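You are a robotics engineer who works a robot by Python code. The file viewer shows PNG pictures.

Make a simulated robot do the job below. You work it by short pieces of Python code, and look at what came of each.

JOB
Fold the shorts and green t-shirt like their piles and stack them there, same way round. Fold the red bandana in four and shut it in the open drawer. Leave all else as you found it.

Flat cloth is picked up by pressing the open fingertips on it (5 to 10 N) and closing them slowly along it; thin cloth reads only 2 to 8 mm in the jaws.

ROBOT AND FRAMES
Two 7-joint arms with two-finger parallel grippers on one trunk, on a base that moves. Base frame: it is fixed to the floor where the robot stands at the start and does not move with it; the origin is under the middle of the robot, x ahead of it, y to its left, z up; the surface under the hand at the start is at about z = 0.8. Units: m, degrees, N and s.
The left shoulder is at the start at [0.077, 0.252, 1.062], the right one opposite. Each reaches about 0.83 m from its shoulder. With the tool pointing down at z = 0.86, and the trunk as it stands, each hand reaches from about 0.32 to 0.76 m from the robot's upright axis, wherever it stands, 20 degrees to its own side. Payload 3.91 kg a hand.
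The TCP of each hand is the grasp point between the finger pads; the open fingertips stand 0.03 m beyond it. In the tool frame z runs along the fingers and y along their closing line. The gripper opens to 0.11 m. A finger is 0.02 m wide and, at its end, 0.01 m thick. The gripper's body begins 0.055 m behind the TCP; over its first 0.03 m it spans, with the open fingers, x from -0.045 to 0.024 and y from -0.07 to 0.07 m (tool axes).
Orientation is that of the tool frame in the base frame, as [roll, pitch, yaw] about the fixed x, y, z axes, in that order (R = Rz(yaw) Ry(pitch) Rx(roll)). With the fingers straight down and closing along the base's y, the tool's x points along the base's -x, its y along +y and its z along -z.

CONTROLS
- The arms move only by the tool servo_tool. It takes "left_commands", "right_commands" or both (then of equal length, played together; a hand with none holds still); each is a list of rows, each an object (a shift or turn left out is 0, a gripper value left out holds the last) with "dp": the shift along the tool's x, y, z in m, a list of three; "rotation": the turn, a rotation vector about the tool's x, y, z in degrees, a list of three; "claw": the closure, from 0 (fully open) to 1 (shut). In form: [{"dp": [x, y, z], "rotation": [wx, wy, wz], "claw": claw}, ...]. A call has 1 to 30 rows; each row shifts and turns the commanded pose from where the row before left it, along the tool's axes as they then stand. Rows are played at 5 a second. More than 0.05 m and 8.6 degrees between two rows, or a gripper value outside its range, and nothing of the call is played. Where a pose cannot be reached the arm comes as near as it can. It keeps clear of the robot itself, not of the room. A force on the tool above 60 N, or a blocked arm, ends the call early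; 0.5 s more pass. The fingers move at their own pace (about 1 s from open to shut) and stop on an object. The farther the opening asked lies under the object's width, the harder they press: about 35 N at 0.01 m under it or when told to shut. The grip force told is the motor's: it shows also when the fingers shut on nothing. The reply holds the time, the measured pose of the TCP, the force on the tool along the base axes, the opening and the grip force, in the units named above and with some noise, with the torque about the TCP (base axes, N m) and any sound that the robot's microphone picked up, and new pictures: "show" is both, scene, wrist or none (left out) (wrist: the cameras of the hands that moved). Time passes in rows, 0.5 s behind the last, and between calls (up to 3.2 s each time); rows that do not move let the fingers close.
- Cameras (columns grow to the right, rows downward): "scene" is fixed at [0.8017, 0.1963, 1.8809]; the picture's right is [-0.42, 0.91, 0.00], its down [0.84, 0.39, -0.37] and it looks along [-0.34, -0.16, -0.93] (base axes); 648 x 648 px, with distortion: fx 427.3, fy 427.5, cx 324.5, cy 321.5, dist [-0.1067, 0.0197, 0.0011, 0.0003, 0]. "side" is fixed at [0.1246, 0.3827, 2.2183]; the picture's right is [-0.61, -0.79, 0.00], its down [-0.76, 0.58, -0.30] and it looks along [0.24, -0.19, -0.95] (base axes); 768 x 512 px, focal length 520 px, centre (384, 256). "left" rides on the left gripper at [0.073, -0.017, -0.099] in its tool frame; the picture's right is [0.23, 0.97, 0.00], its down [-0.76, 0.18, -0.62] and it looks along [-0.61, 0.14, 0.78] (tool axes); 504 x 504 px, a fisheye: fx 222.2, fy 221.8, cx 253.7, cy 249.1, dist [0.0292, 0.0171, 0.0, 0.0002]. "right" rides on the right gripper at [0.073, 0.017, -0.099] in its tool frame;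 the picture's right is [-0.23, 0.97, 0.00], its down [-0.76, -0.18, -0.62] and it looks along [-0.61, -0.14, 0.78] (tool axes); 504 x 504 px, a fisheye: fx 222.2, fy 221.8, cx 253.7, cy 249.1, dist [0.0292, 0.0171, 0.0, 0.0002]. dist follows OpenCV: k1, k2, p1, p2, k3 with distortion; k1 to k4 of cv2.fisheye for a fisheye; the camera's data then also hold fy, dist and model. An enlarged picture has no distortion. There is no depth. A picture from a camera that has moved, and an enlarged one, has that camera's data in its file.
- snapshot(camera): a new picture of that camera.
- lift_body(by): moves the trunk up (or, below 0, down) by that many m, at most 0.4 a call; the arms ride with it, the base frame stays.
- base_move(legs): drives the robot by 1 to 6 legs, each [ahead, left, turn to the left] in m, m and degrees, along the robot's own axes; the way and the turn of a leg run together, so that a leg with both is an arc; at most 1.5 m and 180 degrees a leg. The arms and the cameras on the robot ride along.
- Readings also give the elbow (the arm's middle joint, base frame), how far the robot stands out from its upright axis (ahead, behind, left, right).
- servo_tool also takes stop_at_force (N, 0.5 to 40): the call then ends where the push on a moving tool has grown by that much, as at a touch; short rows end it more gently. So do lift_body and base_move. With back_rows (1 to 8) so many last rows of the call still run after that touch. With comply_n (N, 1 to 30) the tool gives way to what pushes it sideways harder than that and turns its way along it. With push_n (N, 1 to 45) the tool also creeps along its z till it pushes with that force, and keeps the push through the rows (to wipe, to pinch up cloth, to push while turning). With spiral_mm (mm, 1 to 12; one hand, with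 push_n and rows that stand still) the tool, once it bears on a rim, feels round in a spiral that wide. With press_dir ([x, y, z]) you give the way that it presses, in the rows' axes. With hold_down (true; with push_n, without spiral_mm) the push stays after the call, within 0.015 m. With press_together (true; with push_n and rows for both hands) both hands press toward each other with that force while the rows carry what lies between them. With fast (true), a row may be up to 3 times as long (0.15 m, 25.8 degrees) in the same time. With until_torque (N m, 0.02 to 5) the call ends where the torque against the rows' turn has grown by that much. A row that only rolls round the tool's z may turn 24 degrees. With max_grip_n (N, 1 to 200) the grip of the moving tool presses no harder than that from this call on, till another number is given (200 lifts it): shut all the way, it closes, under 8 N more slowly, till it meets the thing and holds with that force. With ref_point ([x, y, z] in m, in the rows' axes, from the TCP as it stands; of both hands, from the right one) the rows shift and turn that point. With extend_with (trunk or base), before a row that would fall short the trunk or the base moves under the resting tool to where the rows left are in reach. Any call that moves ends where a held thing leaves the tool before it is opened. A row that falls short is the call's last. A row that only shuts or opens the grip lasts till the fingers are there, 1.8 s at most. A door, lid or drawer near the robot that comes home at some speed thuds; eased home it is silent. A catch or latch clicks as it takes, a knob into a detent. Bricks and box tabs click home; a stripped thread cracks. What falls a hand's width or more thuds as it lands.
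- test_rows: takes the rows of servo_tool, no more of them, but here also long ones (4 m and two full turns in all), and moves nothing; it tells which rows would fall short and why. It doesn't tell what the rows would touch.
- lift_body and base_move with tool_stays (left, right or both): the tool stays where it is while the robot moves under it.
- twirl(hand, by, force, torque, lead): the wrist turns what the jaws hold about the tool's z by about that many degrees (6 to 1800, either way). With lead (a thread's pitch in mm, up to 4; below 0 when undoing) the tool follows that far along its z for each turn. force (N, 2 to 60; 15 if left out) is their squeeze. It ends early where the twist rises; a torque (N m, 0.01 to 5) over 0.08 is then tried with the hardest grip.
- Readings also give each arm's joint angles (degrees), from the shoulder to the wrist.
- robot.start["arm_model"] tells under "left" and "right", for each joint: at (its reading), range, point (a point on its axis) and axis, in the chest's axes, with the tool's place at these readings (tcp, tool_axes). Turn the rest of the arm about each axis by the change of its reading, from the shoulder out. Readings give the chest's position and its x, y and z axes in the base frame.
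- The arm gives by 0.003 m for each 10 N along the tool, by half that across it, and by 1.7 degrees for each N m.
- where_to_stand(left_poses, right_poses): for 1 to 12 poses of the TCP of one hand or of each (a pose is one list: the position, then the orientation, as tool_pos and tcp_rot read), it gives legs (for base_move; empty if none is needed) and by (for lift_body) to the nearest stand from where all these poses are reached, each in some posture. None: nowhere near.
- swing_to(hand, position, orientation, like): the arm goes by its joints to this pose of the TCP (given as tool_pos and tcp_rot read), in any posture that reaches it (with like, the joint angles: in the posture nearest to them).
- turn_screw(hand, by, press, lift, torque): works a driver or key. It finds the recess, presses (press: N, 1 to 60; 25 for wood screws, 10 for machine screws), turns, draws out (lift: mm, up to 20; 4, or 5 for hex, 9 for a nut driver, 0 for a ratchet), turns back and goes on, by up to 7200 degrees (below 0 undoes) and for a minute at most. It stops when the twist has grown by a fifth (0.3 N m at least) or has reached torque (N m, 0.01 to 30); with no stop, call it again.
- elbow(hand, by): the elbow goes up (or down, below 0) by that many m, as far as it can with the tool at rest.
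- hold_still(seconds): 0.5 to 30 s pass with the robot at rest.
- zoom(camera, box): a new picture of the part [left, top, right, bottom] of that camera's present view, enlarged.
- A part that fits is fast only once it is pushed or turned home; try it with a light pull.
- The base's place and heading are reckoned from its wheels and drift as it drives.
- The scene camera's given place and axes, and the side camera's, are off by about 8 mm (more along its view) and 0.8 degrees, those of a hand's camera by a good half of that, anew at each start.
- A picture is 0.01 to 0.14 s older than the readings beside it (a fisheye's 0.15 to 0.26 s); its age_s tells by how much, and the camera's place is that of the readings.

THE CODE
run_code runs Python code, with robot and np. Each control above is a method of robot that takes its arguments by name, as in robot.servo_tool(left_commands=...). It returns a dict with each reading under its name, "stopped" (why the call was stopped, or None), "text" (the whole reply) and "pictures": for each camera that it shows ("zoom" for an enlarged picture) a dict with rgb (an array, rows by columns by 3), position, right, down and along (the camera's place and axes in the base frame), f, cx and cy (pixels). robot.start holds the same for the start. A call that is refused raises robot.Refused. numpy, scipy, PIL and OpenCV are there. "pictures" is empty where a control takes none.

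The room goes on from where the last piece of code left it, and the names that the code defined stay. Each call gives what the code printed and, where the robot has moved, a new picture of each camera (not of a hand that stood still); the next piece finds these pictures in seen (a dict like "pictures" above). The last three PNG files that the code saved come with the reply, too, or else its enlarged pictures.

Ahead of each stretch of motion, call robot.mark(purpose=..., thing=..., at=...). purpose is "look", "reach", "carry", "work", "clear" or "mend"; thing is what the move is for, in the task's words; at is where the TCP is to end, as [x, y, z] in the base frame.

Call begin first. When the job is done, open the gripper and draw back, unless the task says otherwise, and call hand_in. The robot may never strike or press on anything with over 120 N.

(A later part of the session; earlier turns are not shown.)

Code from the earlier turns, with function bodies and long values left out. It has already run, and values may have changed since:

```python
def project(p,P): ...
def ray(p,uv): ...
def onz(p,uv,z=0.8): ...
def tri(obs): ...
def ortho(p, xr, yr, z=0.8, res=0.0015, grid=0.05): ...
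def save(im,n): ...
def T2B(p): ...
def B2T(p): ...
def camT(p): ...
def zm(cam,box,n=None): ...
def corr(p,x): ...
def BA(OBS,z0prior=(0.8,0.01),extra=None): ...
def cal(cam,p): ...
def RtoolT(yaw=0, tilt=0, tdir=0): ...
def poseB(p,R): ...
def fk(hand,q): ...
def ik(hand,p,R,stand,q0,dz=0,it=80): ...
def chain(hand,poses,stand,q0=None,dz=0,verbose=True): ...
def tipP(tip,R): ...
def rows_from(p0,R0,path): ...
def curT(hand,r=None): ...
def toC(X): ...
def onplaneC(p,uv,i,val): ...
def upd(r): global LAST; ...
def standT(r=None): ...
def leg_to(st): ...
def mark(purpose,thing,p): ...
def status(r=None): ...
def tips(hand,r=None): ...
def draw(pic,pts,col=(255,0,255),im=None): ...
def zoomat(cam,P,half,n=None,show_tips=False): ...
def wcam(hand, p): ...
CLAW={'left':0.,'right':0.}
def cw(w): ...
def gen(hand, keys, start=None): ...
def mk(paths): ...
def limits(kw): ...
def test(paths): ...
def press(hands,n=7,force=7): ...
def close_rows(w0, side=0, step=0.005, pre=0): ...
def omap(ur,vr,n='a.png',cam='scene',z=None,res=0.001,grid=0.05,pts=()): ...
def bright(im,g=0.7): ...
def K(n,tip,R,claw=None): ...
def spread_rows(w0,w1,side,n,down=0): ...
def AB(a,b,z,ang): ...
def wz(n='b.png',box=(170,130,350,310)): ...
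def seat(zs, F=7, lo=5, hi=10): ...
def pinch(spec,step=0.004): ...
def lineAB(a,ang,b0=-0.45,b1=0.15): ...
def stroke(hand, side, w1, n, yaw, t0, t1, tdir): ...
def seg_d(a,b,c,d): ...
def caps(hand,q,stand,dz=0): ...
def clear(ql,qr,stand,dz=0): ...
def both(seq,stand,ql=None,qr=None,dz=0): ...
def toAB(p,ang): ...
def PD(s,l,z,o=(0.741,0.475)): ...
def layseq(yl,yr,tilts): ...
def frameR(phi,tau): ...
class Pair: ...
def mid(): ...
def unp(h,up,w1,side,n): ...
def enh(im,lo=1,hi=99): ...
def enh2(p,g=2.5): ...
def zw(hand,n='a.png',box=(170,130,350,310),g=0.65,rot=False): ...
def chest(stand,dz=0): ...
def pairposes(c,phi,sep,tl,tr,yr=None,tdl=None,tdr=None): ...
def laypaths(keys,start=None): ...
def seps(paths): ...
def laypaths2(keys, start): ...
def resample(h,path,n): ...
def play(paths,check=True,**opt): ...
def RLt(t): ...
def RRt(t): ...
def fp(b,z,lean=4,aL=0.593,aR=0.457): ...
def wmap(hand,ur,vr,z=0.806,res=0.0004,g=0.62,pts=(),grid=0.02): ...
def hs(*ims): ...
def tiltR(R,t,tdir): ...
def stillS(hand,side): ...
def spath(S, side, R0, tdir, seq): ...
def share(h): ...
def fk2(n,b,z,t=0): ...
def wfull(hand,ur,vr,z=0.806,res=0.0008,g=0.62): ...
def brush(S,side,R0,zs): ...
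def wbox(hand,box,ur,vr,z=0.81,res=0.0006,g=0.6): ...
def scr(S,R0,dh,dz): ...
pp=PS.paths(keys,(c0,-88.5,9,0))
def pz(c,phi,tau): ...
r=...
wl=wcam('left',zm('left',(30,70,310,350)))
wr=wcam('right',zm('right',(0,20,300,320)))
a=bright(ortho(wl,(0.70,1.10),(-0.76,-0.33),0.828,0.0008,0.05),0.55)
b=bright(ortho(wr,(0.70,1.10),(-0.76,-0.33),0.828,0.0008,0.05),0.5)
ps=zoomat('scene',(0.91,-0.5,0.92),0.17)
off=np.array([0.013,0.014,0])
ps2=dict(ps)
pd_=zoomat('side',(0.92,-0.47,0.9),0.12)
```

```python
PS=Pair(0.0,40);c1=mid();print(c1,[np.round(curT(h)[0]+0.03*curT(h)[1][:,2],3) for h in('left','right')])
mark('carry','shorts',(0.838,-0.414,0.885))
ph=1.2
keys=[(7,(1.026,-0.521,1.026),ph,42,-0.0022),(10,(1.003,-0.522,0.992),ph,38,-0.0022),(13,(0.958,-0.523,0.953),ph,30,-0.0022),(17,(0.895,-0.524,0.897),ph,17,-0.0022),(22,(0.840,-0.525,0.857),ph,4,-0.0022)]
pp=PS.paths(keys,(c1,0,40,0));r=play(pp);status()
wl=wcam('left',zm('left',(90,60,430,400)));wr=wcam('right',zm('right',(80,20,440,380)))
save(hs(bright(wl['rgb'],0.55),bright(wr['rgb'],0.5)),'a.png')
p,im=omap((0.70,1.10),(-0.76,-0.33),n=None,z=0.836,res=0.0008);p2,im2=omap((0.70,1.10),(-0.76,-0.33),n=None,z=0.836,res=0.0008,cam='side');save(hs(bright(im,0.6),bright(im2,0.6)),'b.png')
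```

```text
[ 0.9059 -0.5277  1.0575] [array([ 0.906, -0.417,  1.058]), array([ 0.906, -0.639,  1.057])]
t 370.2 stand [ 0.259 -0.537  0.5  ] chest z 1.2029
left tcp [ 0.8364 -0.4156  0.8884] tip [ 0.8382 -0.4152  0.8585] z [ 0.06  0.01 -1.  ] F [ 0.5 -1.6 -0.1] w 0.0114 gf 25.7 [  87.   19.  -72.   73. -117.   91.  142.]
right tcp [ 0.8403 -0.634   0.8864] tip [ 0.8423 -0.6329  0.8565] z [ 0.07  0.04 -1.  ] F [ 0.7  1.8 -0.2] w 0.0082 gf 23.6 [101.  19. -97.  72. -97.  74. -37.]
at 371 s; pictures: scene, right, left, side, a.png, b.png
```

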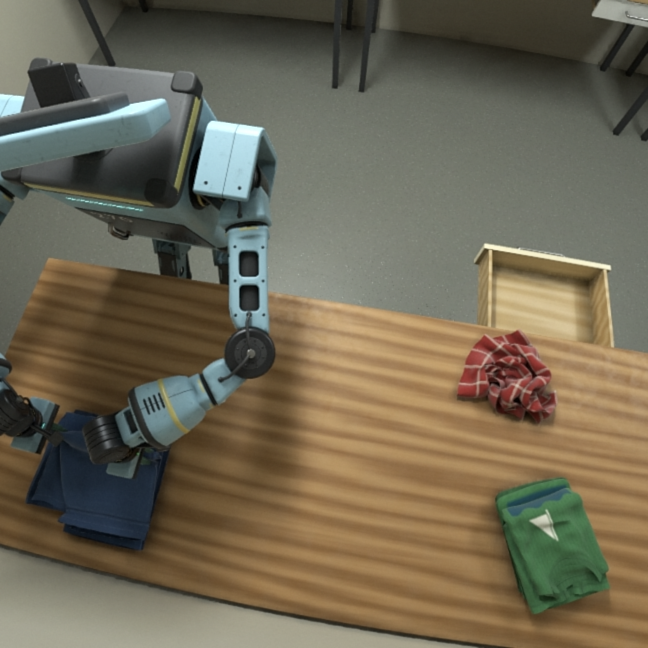

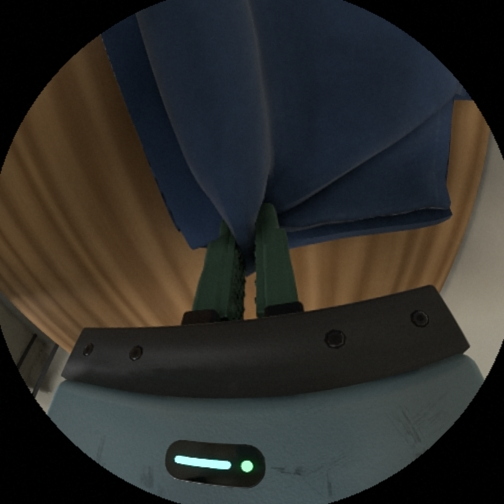

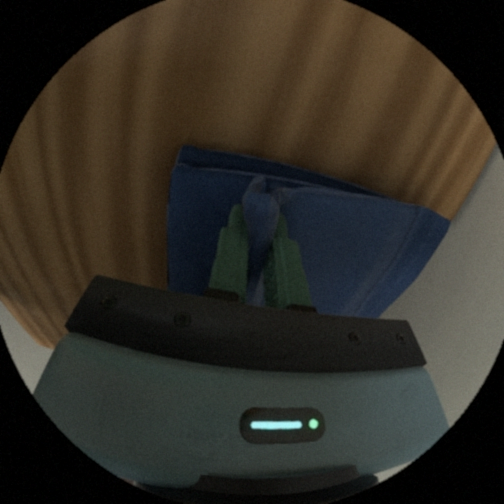

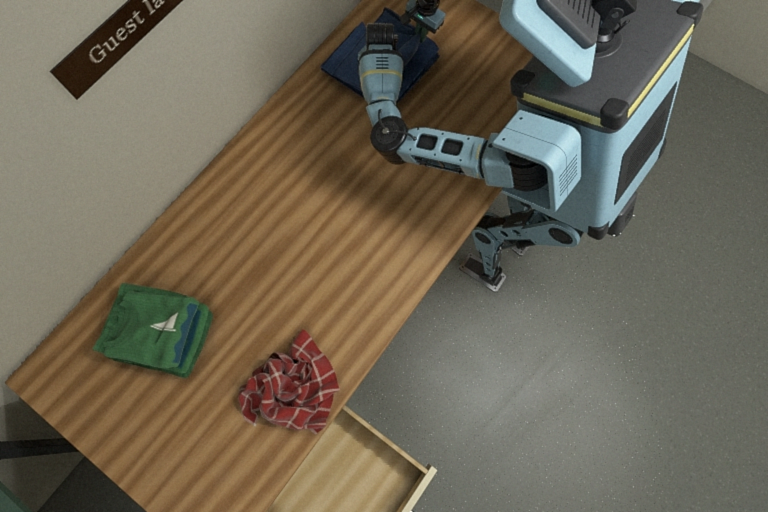

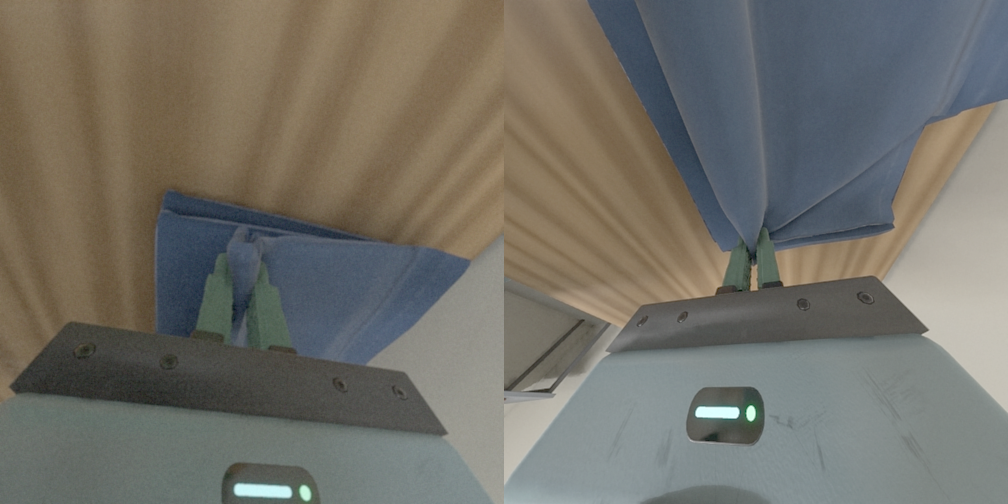

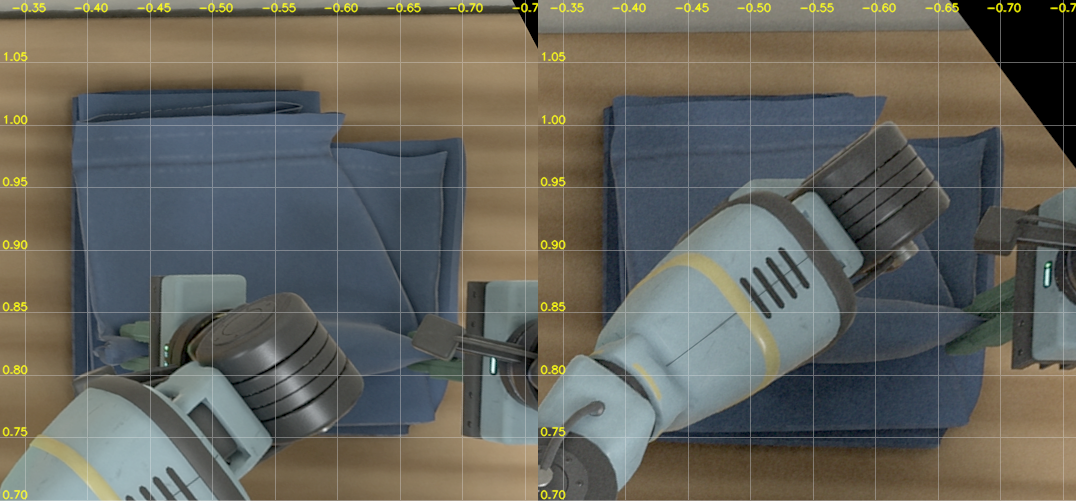

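```python
def downrows(h,d,n): return [{'dp':[float(a) for a in curT(h)[1].T@np.array([0,0,-d/n])]} for _ in range(n)]
r=upd(robot.servo_tool(left_commands=downrows('left',0.026,8),right_commands=downrows('right',0.023,8),stop_at_force=2.0));status()
```

```text
STOPPED: stopped in row 5 (right hand): the force on the tool changed by as much as was asked; the commanded pose now lies on the row's line, as far along as the tool got
t 372.1 stand [ 0.259 -0.537  0.5  ] chest z 1.2029
left tcp [ 0.8358 -0.4159  0.8788] tip [ 0.8377 -0.4155  0.8489] z [ 0.06  0.01 -1.  ] F [ 0.1 -1.2  0.3] w 0.0114 gf 25.7 [  86.   19.  -73.   73. -117.   90.  142.]
right tcp [ 0.8397 -0.6336  0.8777] tip [ 0.8417 -0.6325  0.8478] z [ 0.07  0.04 -1.  ] F [-0.   2.2  0.6] w 0.0082 gf 23.6 [100.  19. -98.  71. -97.  73. -38.]
at 372 s; pictures: scene, right, left, side
```

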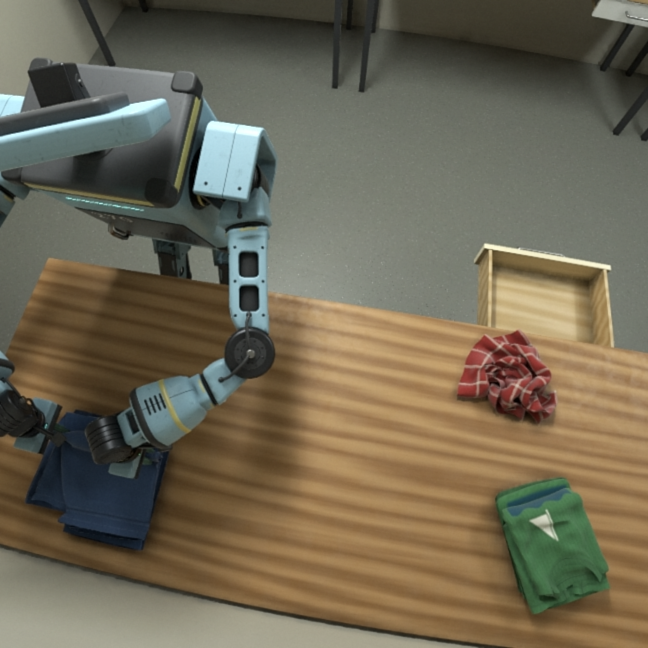

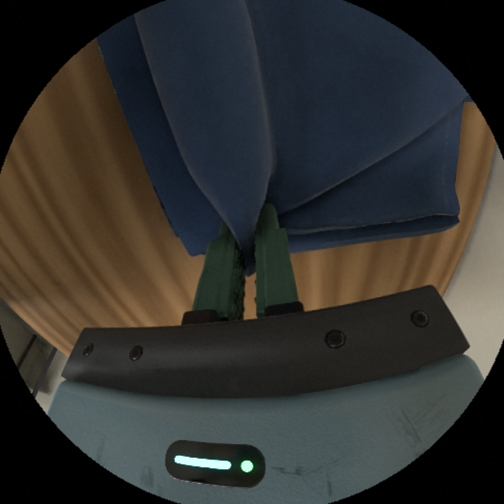

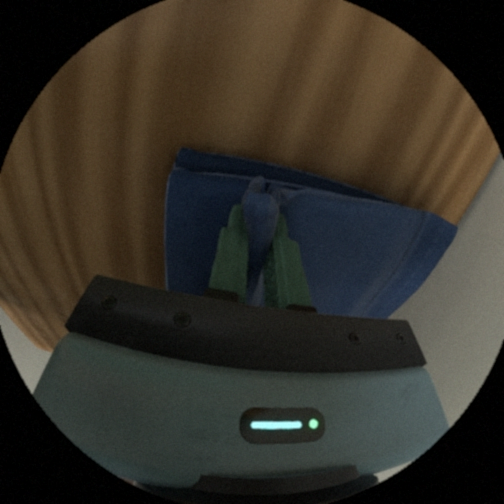

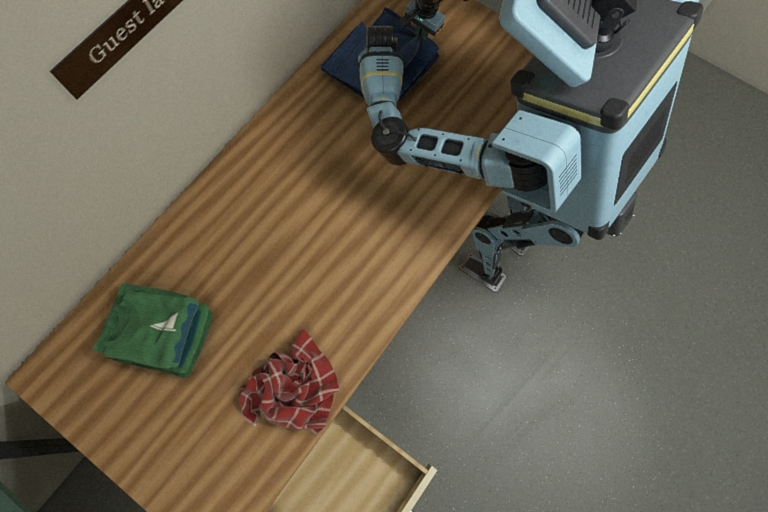

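```python
SL=stillS('left',1);SR=stillS('right',1)
RLv=RtoolT(271,0,0);RRv=RtoolT(-89,0,0)
seq=[(0.016,4,0.6),(0.026,3,1),(0.04,2,1),(0.055,1,1),(0.07,0.5,1),(0.083,0,1)]
r=play({'left':spath(SL,1,RLv,0,[(w,t,-0.005*f) for w,t,f in seq]),'right':spath(SR,1,RRv,0,[(w,t,-0.002*f) for w,t,f in seq])});status()
a=bright(zm('left',(140,100,380,340))['rgb'],0.5);b=bright(zm('right',(130,90,390,350))['rgb'],0.45);save(hs(a,b),'a.png')
p,im=omap((0.70,1.10),(-0.76,-0.33),n=None,z=0.84,res=0.0008);p2,im2=omap((0.70,1.10),(-0.76,-0.33),n=None,z=0.84,res=0.0008,cam='side');save(hs(bright(im,0.6),bright(im2,0.6)),'b.png')
```

```text
t 376.3 stand [ 0.259 -0.537  0.5  ] chest z 1.2029
left tcp [ 0.8017 -0.4153  0.8742] tip [ 0.8018 -0.4154  0.8442] z [ 0.   -0.01 -1.  ] F [ 0.4 -0.   0.4] w 0.083 gf 0.3 [  84.   22.  -72.   80. -115.   92.  144.]
right tcp [ 0.8043 -0.6339  0.8765] tip [ 0.8043 -0.634   0.8465] z [-0. -0. -1.] F [-0.1  0.2 -0.5] w 0.0827 gf 0.3 [101.  20. -98.  78. -96.  77. -32.]
at 376 s; pictures: scene, right, left, side, a.png, b.png
```

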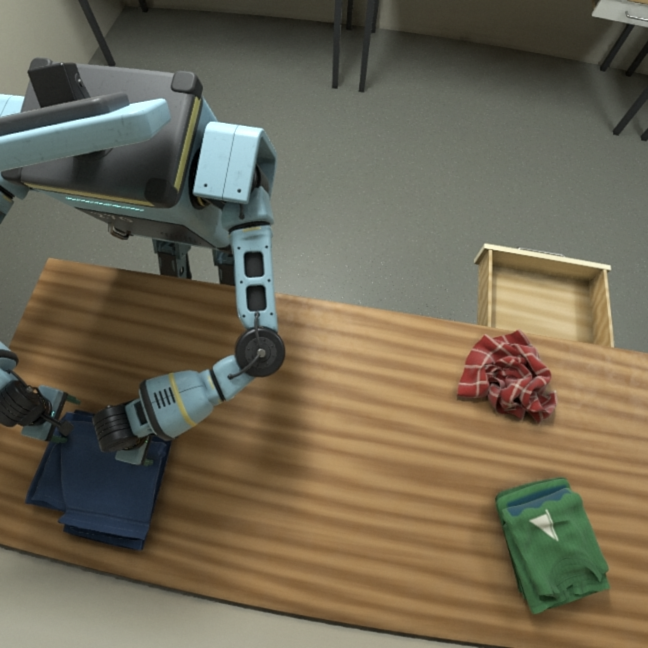

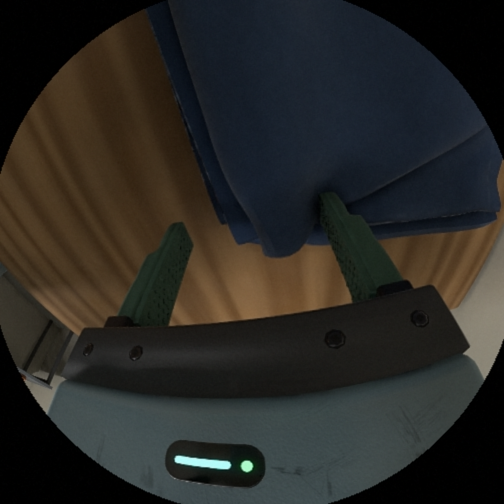

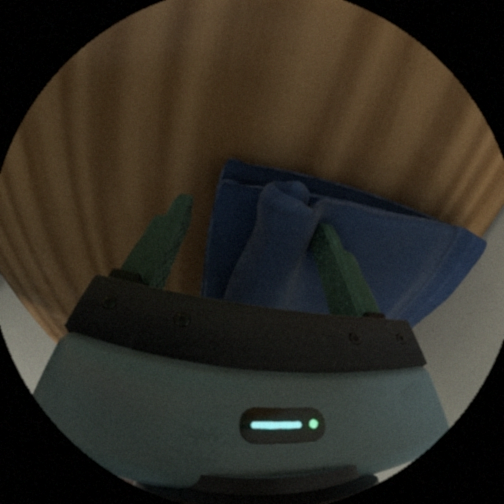

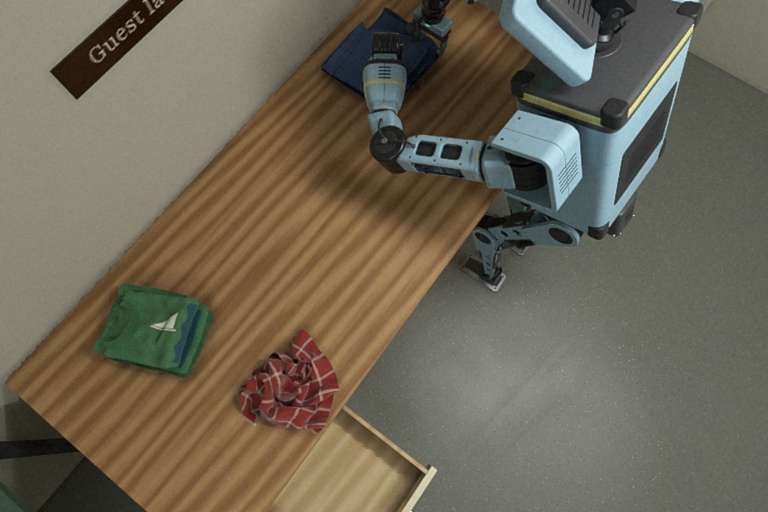

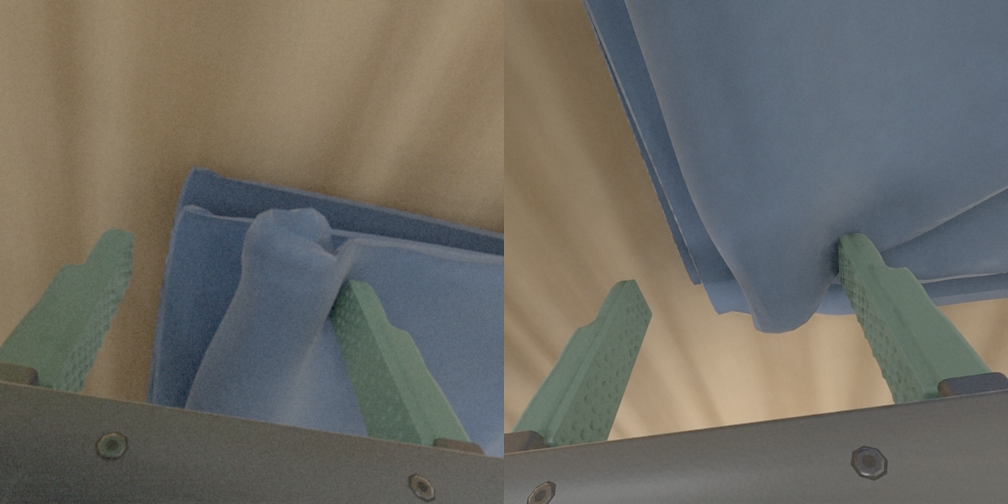

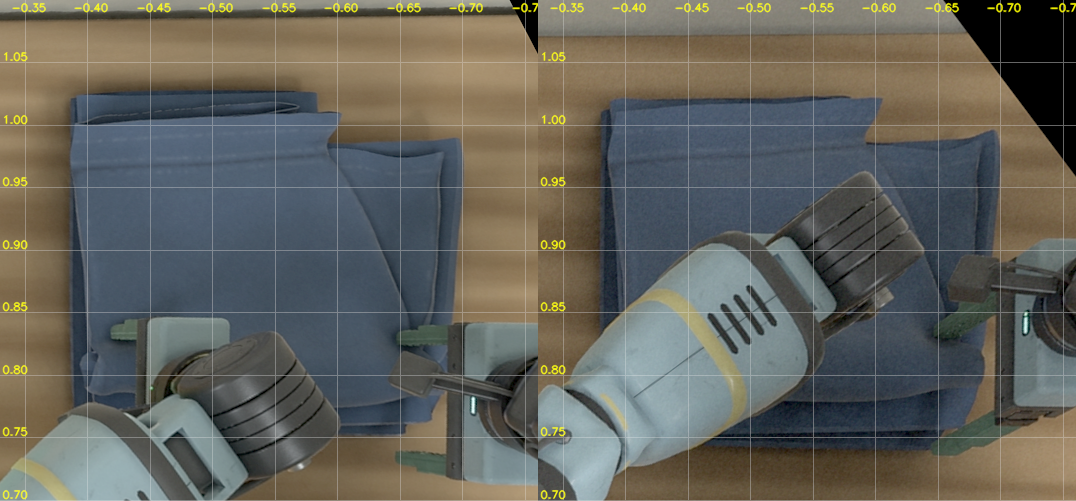

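```python
mark('work','shorts',(0.825,-0.42,0.872))
tl=curT('left')[0]+0.03*curT('left')[1][:,2];tr=curT('right')[0]+0.03*curT('right')[1][:,2]
RLs=tiltR(RLv,3,181);RRs=tiltR(RRv,3,181)
pl=gen('left',[K(3,tl+[0.006,0,0.032],RLv,CLAW['left']),K(8,(0.866,-0.421,0.868),RLs,cw(0.02)),K(11,(0.868,-0.421,0.8465),RLs,cw(0.02))])
pr=gen('right',[K(3,tr+[0.006,0,0.032],RRv,CLAW['right']),K(8,(0.868,-0.621,0.870),RRs,cw(0.02)),K(11,(0.870,-0.621,0.8485),RRs,cw(0.02))])
r=play({'left':pl,'right':pr})
seat({'left':0.8428,'right':0.845},F=4,lo=3,hi=6.5);status()
```

```text
F {'left': 1.4, 'right': 0.4}
F {'left': 2.4, 'right': 0.9}
F {'left': 2.4, 'right': 1.2}
F {'left': 3.2, 'right': 2.6}
F {'left': 3.3, 'right': 2.8}
t 382.4 stand [ 0.259 -0.537  0.5  ] chest z 1.2029
left tcp [ 0.8692 -0.4215  0.8711] tip [ 0.8676 -0.4215  0.8411] z [-0.05 -0.   -1.  ] F [-0.1 -0.3  3.8] w 0.0198 gf 0.6 [  90.    9.  -72.   49. -113.   90.  128.]
right tcp [ 0.8711 -0.6213  0.8702] tip [ 0.8697 -0.6212  0.8402] z [-0.05  0.   -1.  ] F [0.7 0.3 3.5] w 0.0194 gf 0.0 [ 99.   7. -96.  46. -91.  79. -51.]
at 382 s; pictures: scene, right, left, side
```

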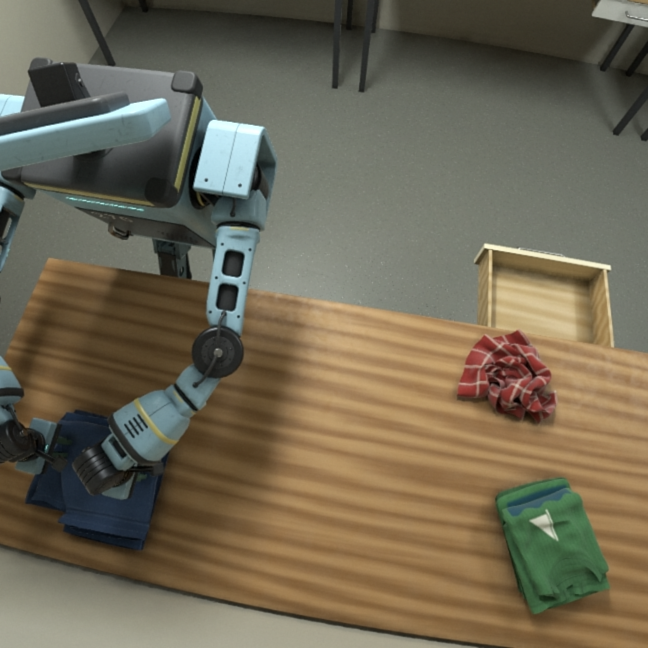

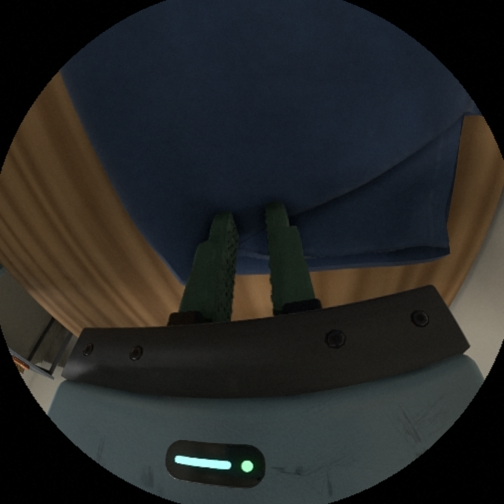

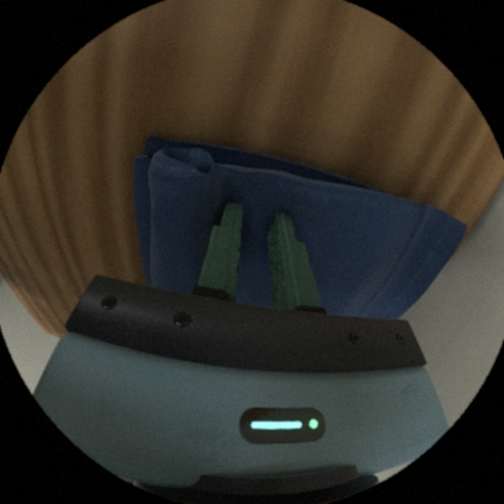

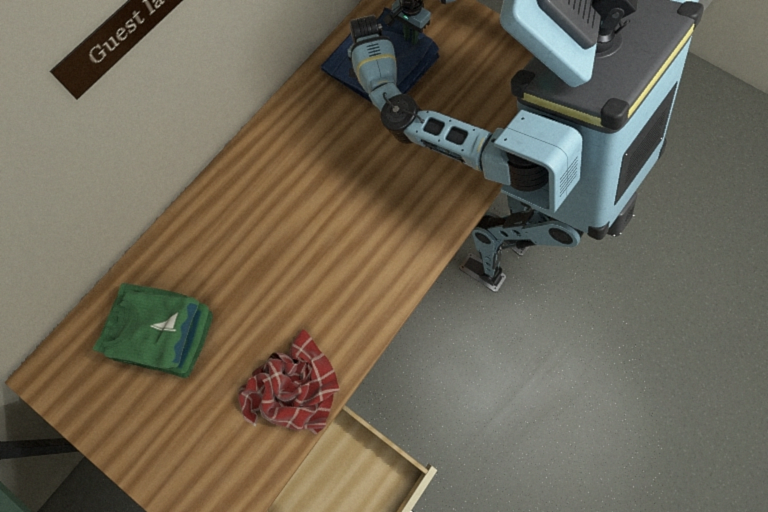

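```python
SL=stillS('left',1);SR=stillS('right',1)
seq=[(w,min(4,np.degrees(np.arcsin(0.003/(w+0.01)))),-0.0003) for w in np.linspace(0.029,0.11,10)]
r=play({'left':spath(SL,1,RLv,181,seq),'right':spath(SR,1,RRv,181,seq)});status()
a=bright(zm('left',(140,100,380,340))['rgb'],0.5);b=bright(zm('right',(130,90,390,350))['rgb'],0.45);save(hs(a,b),'a.png')
p,im=omap((0.70,1.10),(-0.76,-0.33),n=None,z=0.84,res=0.0008);p2,im2=omap((0.70,1.10),(-0.76,-0.33),n=None,z=0.84,res=0.0008,cam='side');save(hs(bright(im,0.6),bright(im2,0.6)),'b.png')
p,im=omap((0.28,0.66),(0.22,0.60),n=None,z=0.825,res=0.0006);p2,im2=omap((0.28,0.66),(0.22,0.60),n=None,z=0.825,res=0.0006,cam='side');save(hs(bright(im,0.7),bright(im2,0.7)),'c.png')
```

```text
t 384.9 stand [ 0.259 -0.537  0.5  ] chest z 1.2029
left tcp [ 0.8248 -0.4225  0.872 ] tip [ 0.8239 -0.4225  0.842 ] z [-0.03  0.   -1.  ] F [1.8 0.  5.3] w 0.1099 gf 0.1 [  86.   17.  -72.   69. -114.   92.  139.]
right tcp [ 0.8261 -0.6213  0.8706] tip [ 0.8252 -0.6214  0.8406] z [-0.03 -0.   -1.  ] F [0.5 0.6 0.2] w 0.11 gf 0.1 [100.  15. -97.  67. -94.  78. -38.]
at 385 s; pictures: scene, right, left, side, a.png, b.png, c.png
```

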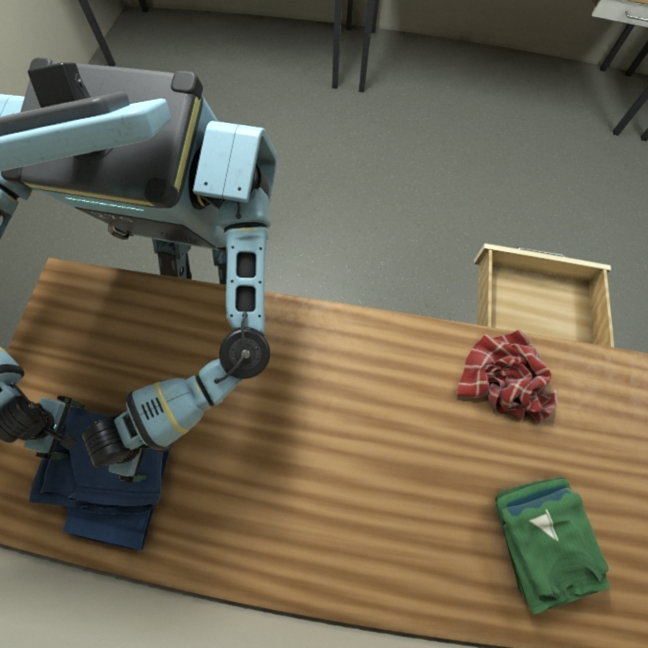

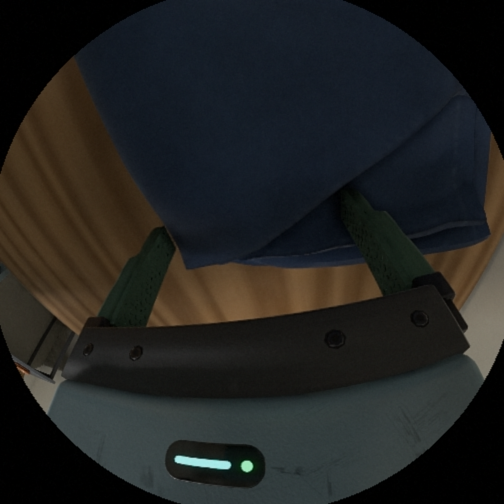

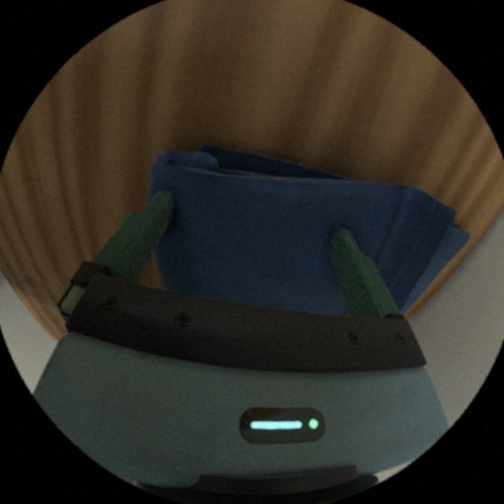

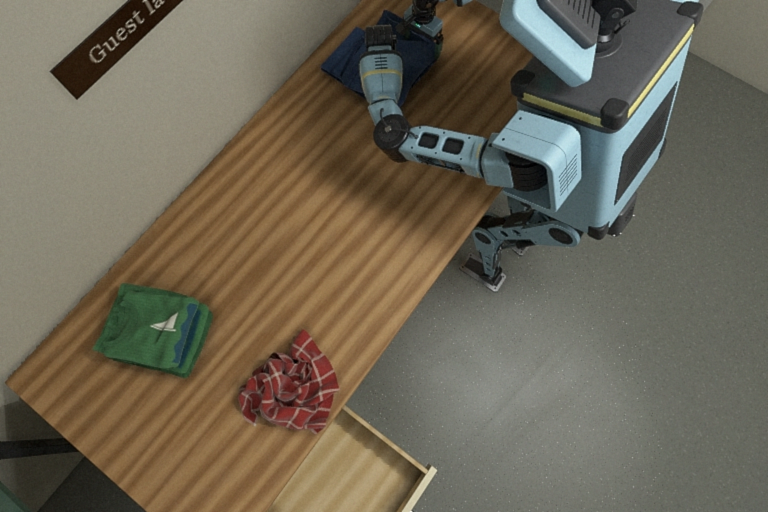

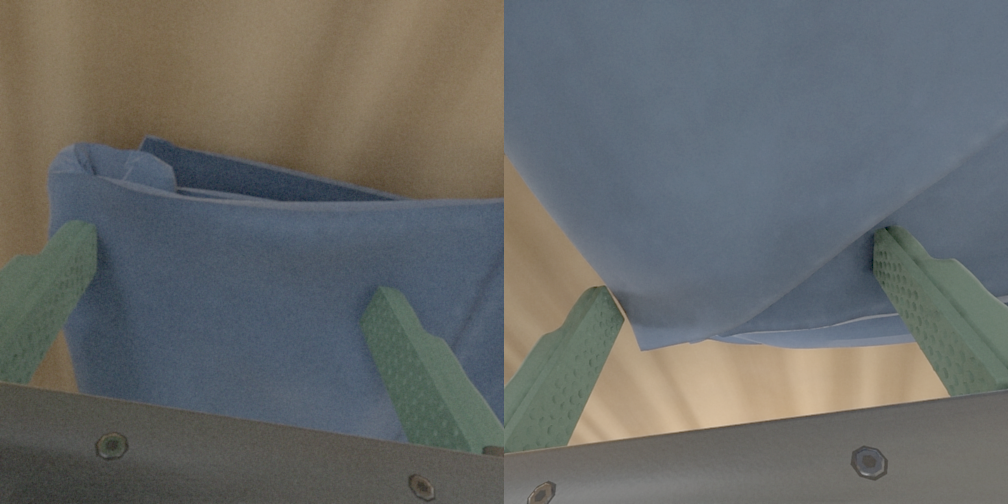

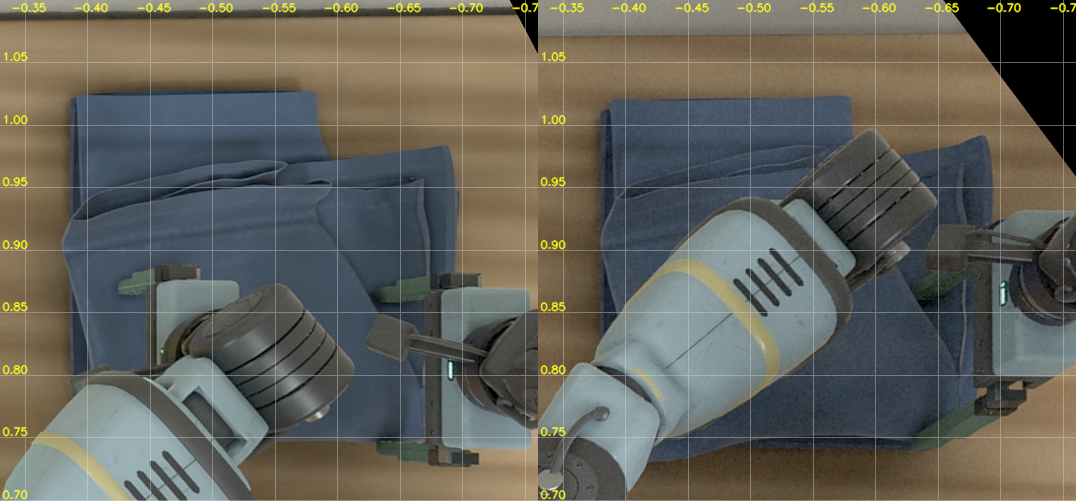

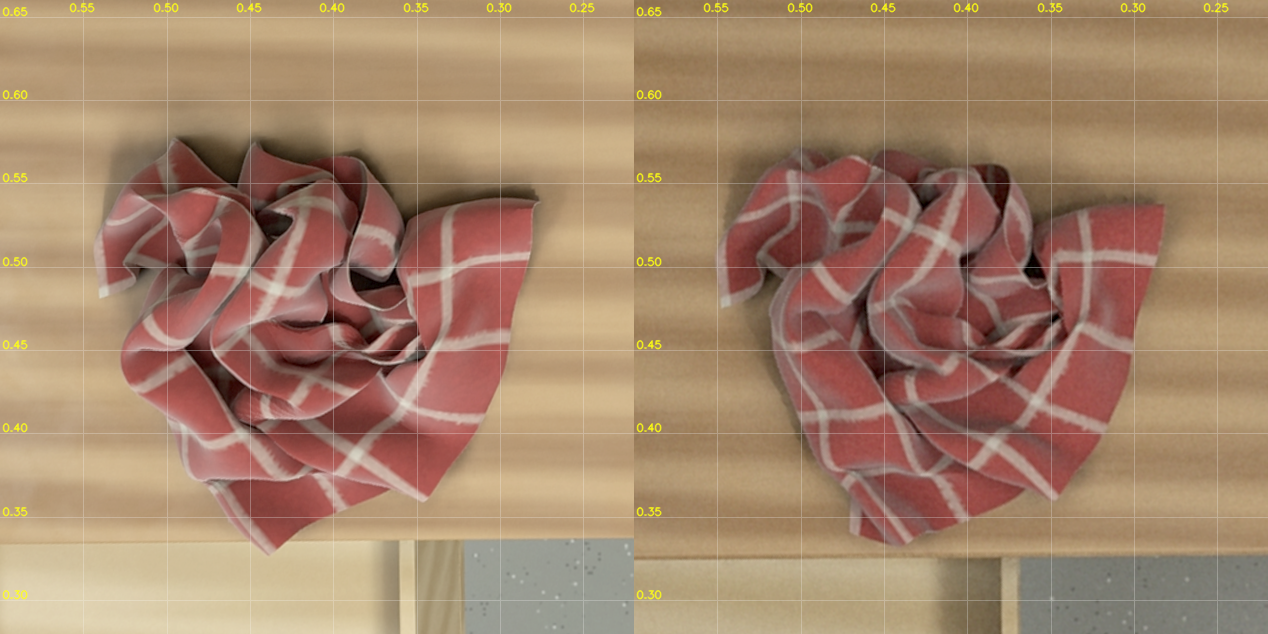

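```python
ps=zoomat('scene',(0.94,-0.53,0.845),0.14);save(bright(ps['rgb'],0.5),'a.png')
pd_=zoomat('side',(0.92,-0.47,0.845),0.09);save(bright(pd_['rgb'],0.5),'b.png')
wl=wcam('left',zm('left',(340,150,490,300)));wr=wcam('right',zm('right',(350,40,504,260)))
save(hs(bright(wl['rgb'],0.45),bright(wr['rgb'],0.4)),'c.png')
```

```text
at 385 s; pictures: a.png, b.png, c.png
```

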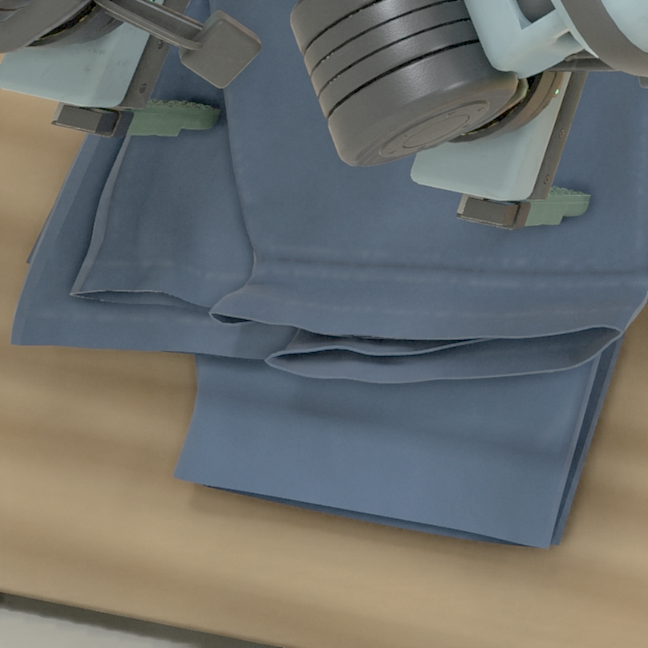

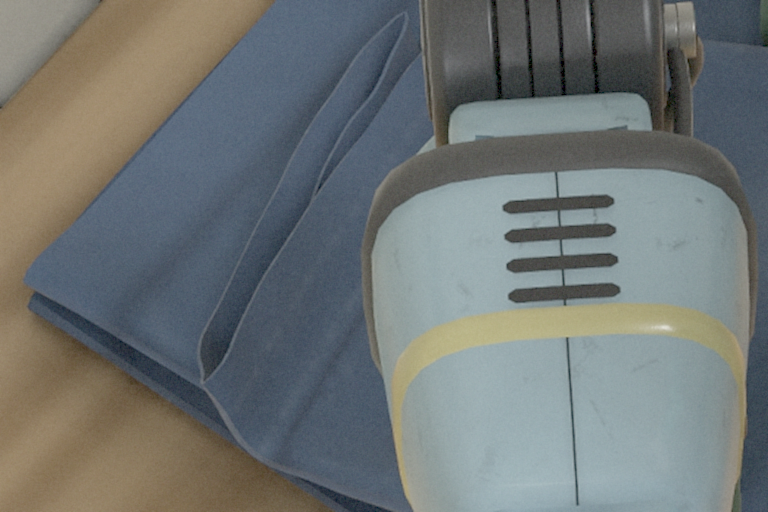

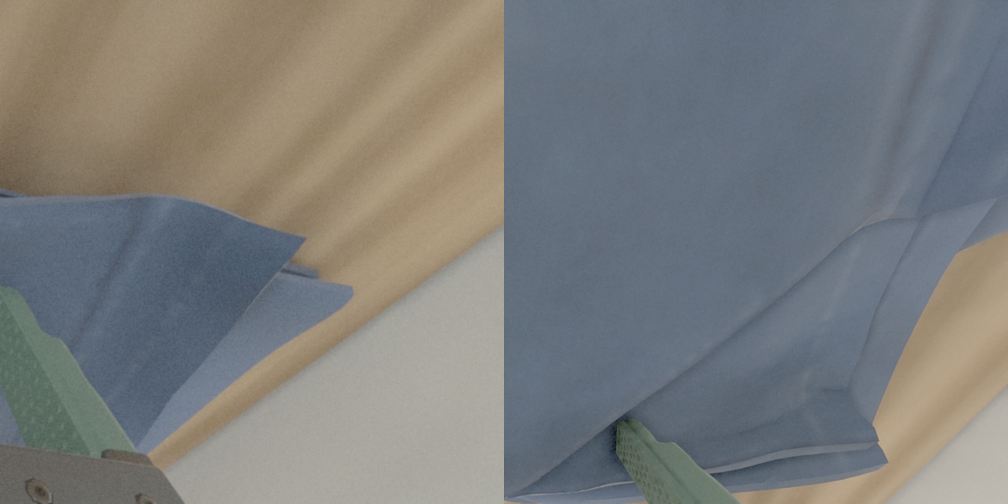

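```python
print('left corner',tri([(ps,(621,333)),(pd_,(204,383))]))
print('inner right corner',tri([(ps,(268,361)),(pd_,(404,14))]))
ps2=dict(ps);ps2['position']=ps['position']+off
print('left corner (told, wrist)',tri([(ps2,(621,333)),(wl,(305,238))]))
print('outer right corner (told, wrist)',tri([(ps2,(212,314)),(wr,(920-504,220))]))
print('pile corner',tri([(ps,(550,546)),(pd_,(27,280))]),tri([(ps2,(550,546)),(wl,(352,288))]))
print('band base left',onz(ps2,(648,298),0.842),onz(ps2,(254,262),0.842), 'hem',onz(ps2,(14,343),0.836),onz(ps2,(265,358),0.836),onz(ps2,(72,294),0.85))
for uv in [(560,333),(560,372),(320,335),(320,377),(440,338),(440,380)]: print(uv,np.round(onz(ps2,uv,0.865),3),np.round(onz(ps2,uv,0.85),3))
```

```text
left corner (array([ 0.9224, -0.3744,  0.8752]), [np.float64(0.00016650954892086892), np.float64(0.00016650954892077566)])
inner right corner (array([ 0.9654, -0.5427,  0.8677]), [np.float64(0.00020321191880553143), np.float64(0.00020321191880535338)])
left corner (told, wrist) (array([ 0.9348, -0.3589,  0.8823]), [np.float64(0.0007518728036523508), np.float64(0.0007518728036524706)])
outer right corner (told, wrist) (array([ 0.9615, -0.5621,  0.8611]), [np.float64(0.005616759747582328), np.float64(0.0056167597475824775)])
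pile corner (array([ 1.025 , -0.3945,  0.8282]), [np.float64(0.0006313578396650579), np.float64(0.0006313578396652645)]) (array([ 1.0369, -0.378 ,  0.8356]), [np.float64(0.0006965119618064067), np.float64(0.0006965119618065352)])
band base left [ 0.9206 -0.3641  0.842 ] [ 0.9396 -0.5675  0.842 ] hem [ 0.9974 -0.6744  0.836 ] [ 0.9818 -0.5472  0.836 ] [ 0.969 -0.647  0.85 ]
(560, 333) [ 0.942 -0.394  0.865] [ 0.943 -0.4    0.85 ]
(560, 372) [ 0.958 -0.388  0.865] [ 0.96  -0.393  0.85 ]
(320, 335) [ 0.963 -0.51   0.865] [ 0.965 -0.517  0.85 ]
(320, 377) [ 0.981 -0.502  0.865] [ 0.983 -0.51   0.85 ]
(440, 338) [ 0.954 -0.451  0.865] [ 0.956 -0.458  0.85 ]
(440, 380) [ 0.972 -0.444  0.865] [ 0.974 -0.451  0.85 ]
at 385 s; pictures: none, as the robot has not moved
```

```python
mark('mend','shorts',(0.962,-0.466,0.872))
tl=curT('left')[0]+0.03*curT('left')[1][:,2];tr=curT('right')[0]+0.03*curT('right')[1][:,2]
RLw=RtoolT(185.5,32,5.5);RRw=RtoolT(-110,22,15)
gL=np.array([0.917,-0.449,0.853]);gR=np.array([0.93,-0.641,0.846])
pl=gen('left',[K(3,tl+[0,0.004,0.035],curT('left')[1],0.0),K(13,(0.89,-0.44,0.892),RtoolT(198,26,5),0.0),K(16,gL+[-0.003,0,0.018],RLw,0.0),K(19,gL,RLw,0.0)])
pr=gen('right',[K(3,tr+[0,-0.006,0.03],curT('right')[1],0.0),K(13,(0.91,-0.645,0.88),RtoolT(-107,19,15),1.0),K(19,gR,RRw,1.0)])
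both([(pl[i][:2],pr[i][:2]) for i in range(2,19,4)]+[(tipP((0.98,-0.466,0.847),RtoolT(179,32,-1)),pr[-1][:2]),(tipP((1.025,-0.466,0.847),RtoolT(179,32,-1)),pr[-1][:2])],standT(),dz=0.13)
test({'left':pl,'right':pr})
```

```text
L [ 0.82 -0.42  0.91] 0.000 [  88   18  -71   72 -112   96  140] R [ 0.83 -0.63  0.9 ] 0.000 [102  17 -96  70 -93  81 -37] (np.float64(0.065), 'mot', 'cam')
L [ 0.84 -0.42  0.91] 0.000 [  91   18  -76   74 -116   93  124] R [ 0.85 -0.64  0.91] 0.000 [102  19 -96  71 -97  76 -32] (np.float64(0.071), 'body', 'cam')
L [ 0.86 -0.44  0.92] 0.000 [  94   19  -84   80 -125   82   94] R [ 0.89 -0.65  0.91] 0.000 [ 102   21  -96   71 -104   67  -22] (np.float64(0.065), 'body', 'cam')
L [ 0.89 -0.45  0.91] 0.000 [  95   18  -90   77 -132   71   75] R [ 0.91 -0.65  0.9 ] 0.000 [ 101   20  -96   68 -108   62  -18] (np.float64(0.069), 'body', 'cam')
L [ 0.9  -0.45  0.88] 0.000 [  94   16  -92   73 -134   67   73] R [ 0.92 -0.64  0.87] 0.000 [  98   18  -96   63 -110   58  -17] (np.float64(0.07), 'body', 'cam')
L [ 0.96 -0.47  0.87] 0.000 [  94    5  -90   48 -126   56   52] R [ 0.92 -0.64  0.87] 0.000 [  98   18  -96   63 -110   58  -17] (np.float64(0.05), 'body', 'cam')
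L [ 1.01 -0.47  0.87] 0.007 [  94  -11  -84   11 -117   47   29] R [ 0.92 -0.64  0.87] 0.000 [  98   18  -96   63 -110   58  -17] (np.float64(0.058), 'body', 'cam')
{'left_commands': (19, np.float64(0.015), np.float64(10.4)), 'right_commands': (19, np.float64(0.013), np.float64(3.8))}
every row is in reach
at 385 s; pictures: scene, side
```

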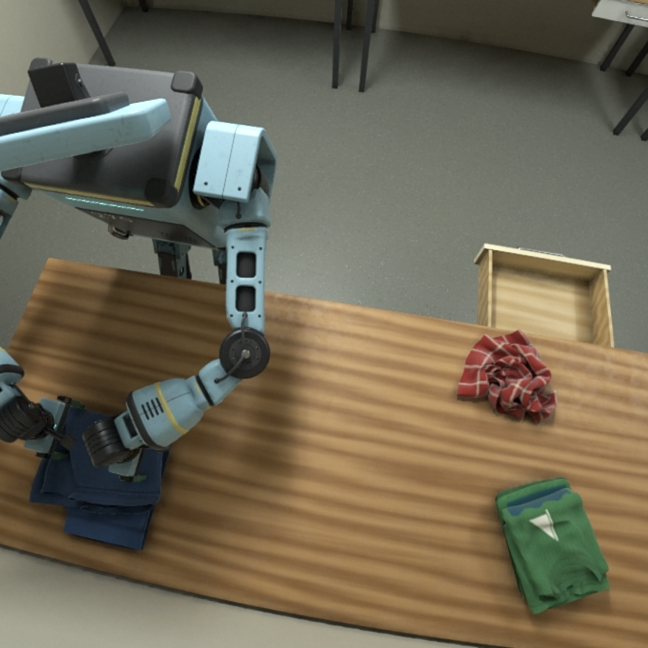

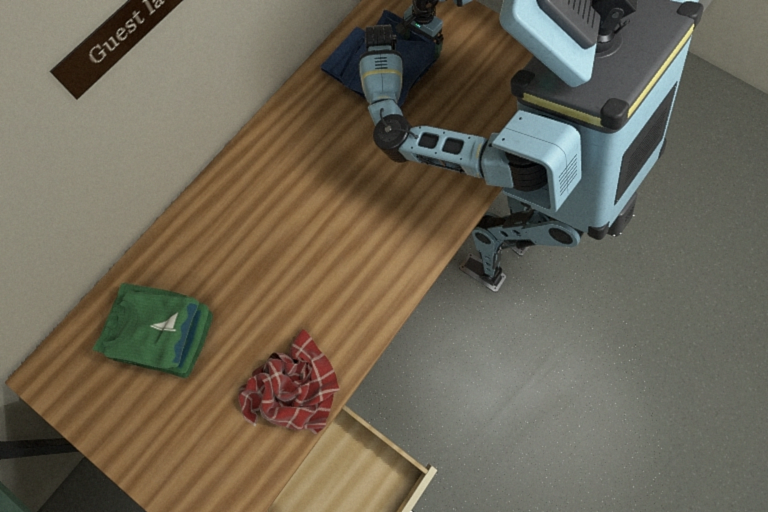

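```python
RLw=RtoolT(185.5,36,5.5);gL=np.array([0.917,-0.449,0.853])
pl=gen('left',[K(3,tl+[0,0.004,0.035],curT('left')[1],0.0),K(14,(0.89,-0.44,0.892),RtoolT(198,29,5),0.0),K(18,gL+[-0.003,0,0.018],RLw,0.0),K(21,gL,RLw,0.0)])
pr=gen('right',[K(3,tr+[0,-0.006,0.03],curT('right')[1],0.0),K(14,(0.91,-0.645,0.88),RtoolT(-107,19,15),1.0),K(21,gR,RRw,1.0)])
r=play({'left':pl,'right':pr});status();share('left')
a=bright(zm('left',(120,90,400,370))['rgb'],0.5);b=bright(zm('right',(130,70,390,330))['rgb'],0.45);save(hs(a,b),'a.png')
p,im=omap((0.70,1.10),(-0.76,-0.33),n=None,z=0.84,res=0.0008);p2,im2=omap((0.70,1.10),(-0.76,-0.33),n=None,z=0.84,res=0.0008,cam='side');save(hs(bright(im,0.6),bright(im2,0.6)),'b.png')
```

```text
t 390.3 stand [ 0.259 -0.537  0.5  ] chest z 1.2029
left tcp [ 0.8986 -0.4507  0.8749] tip [ 0.9162 -0.449   0.8506] z [ 0.58  0.06 -0.81] F [-0.4 -0.1  0.6] w 0.11 gf 0.0 [  93.   17.  -93.   76. -140.   67.   77.]
right tcp [ 0.9181 -0.6442  0.8731] tip [ 0.929  -0.6414  0.8453] z [ 0.36  0.09 -0.93] F [-0.3  0.6  0. ] w 0.0 gf 27.7 [  98.   18.  -95.   64. -111.   59.  -17.]
left Ft [-0.   0.  -0.7] Tt [-0.008 -0.004 -0.005] y of load 0.0084
at 390 s; pictures: scene, right, left, side, a.png, b.png
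```

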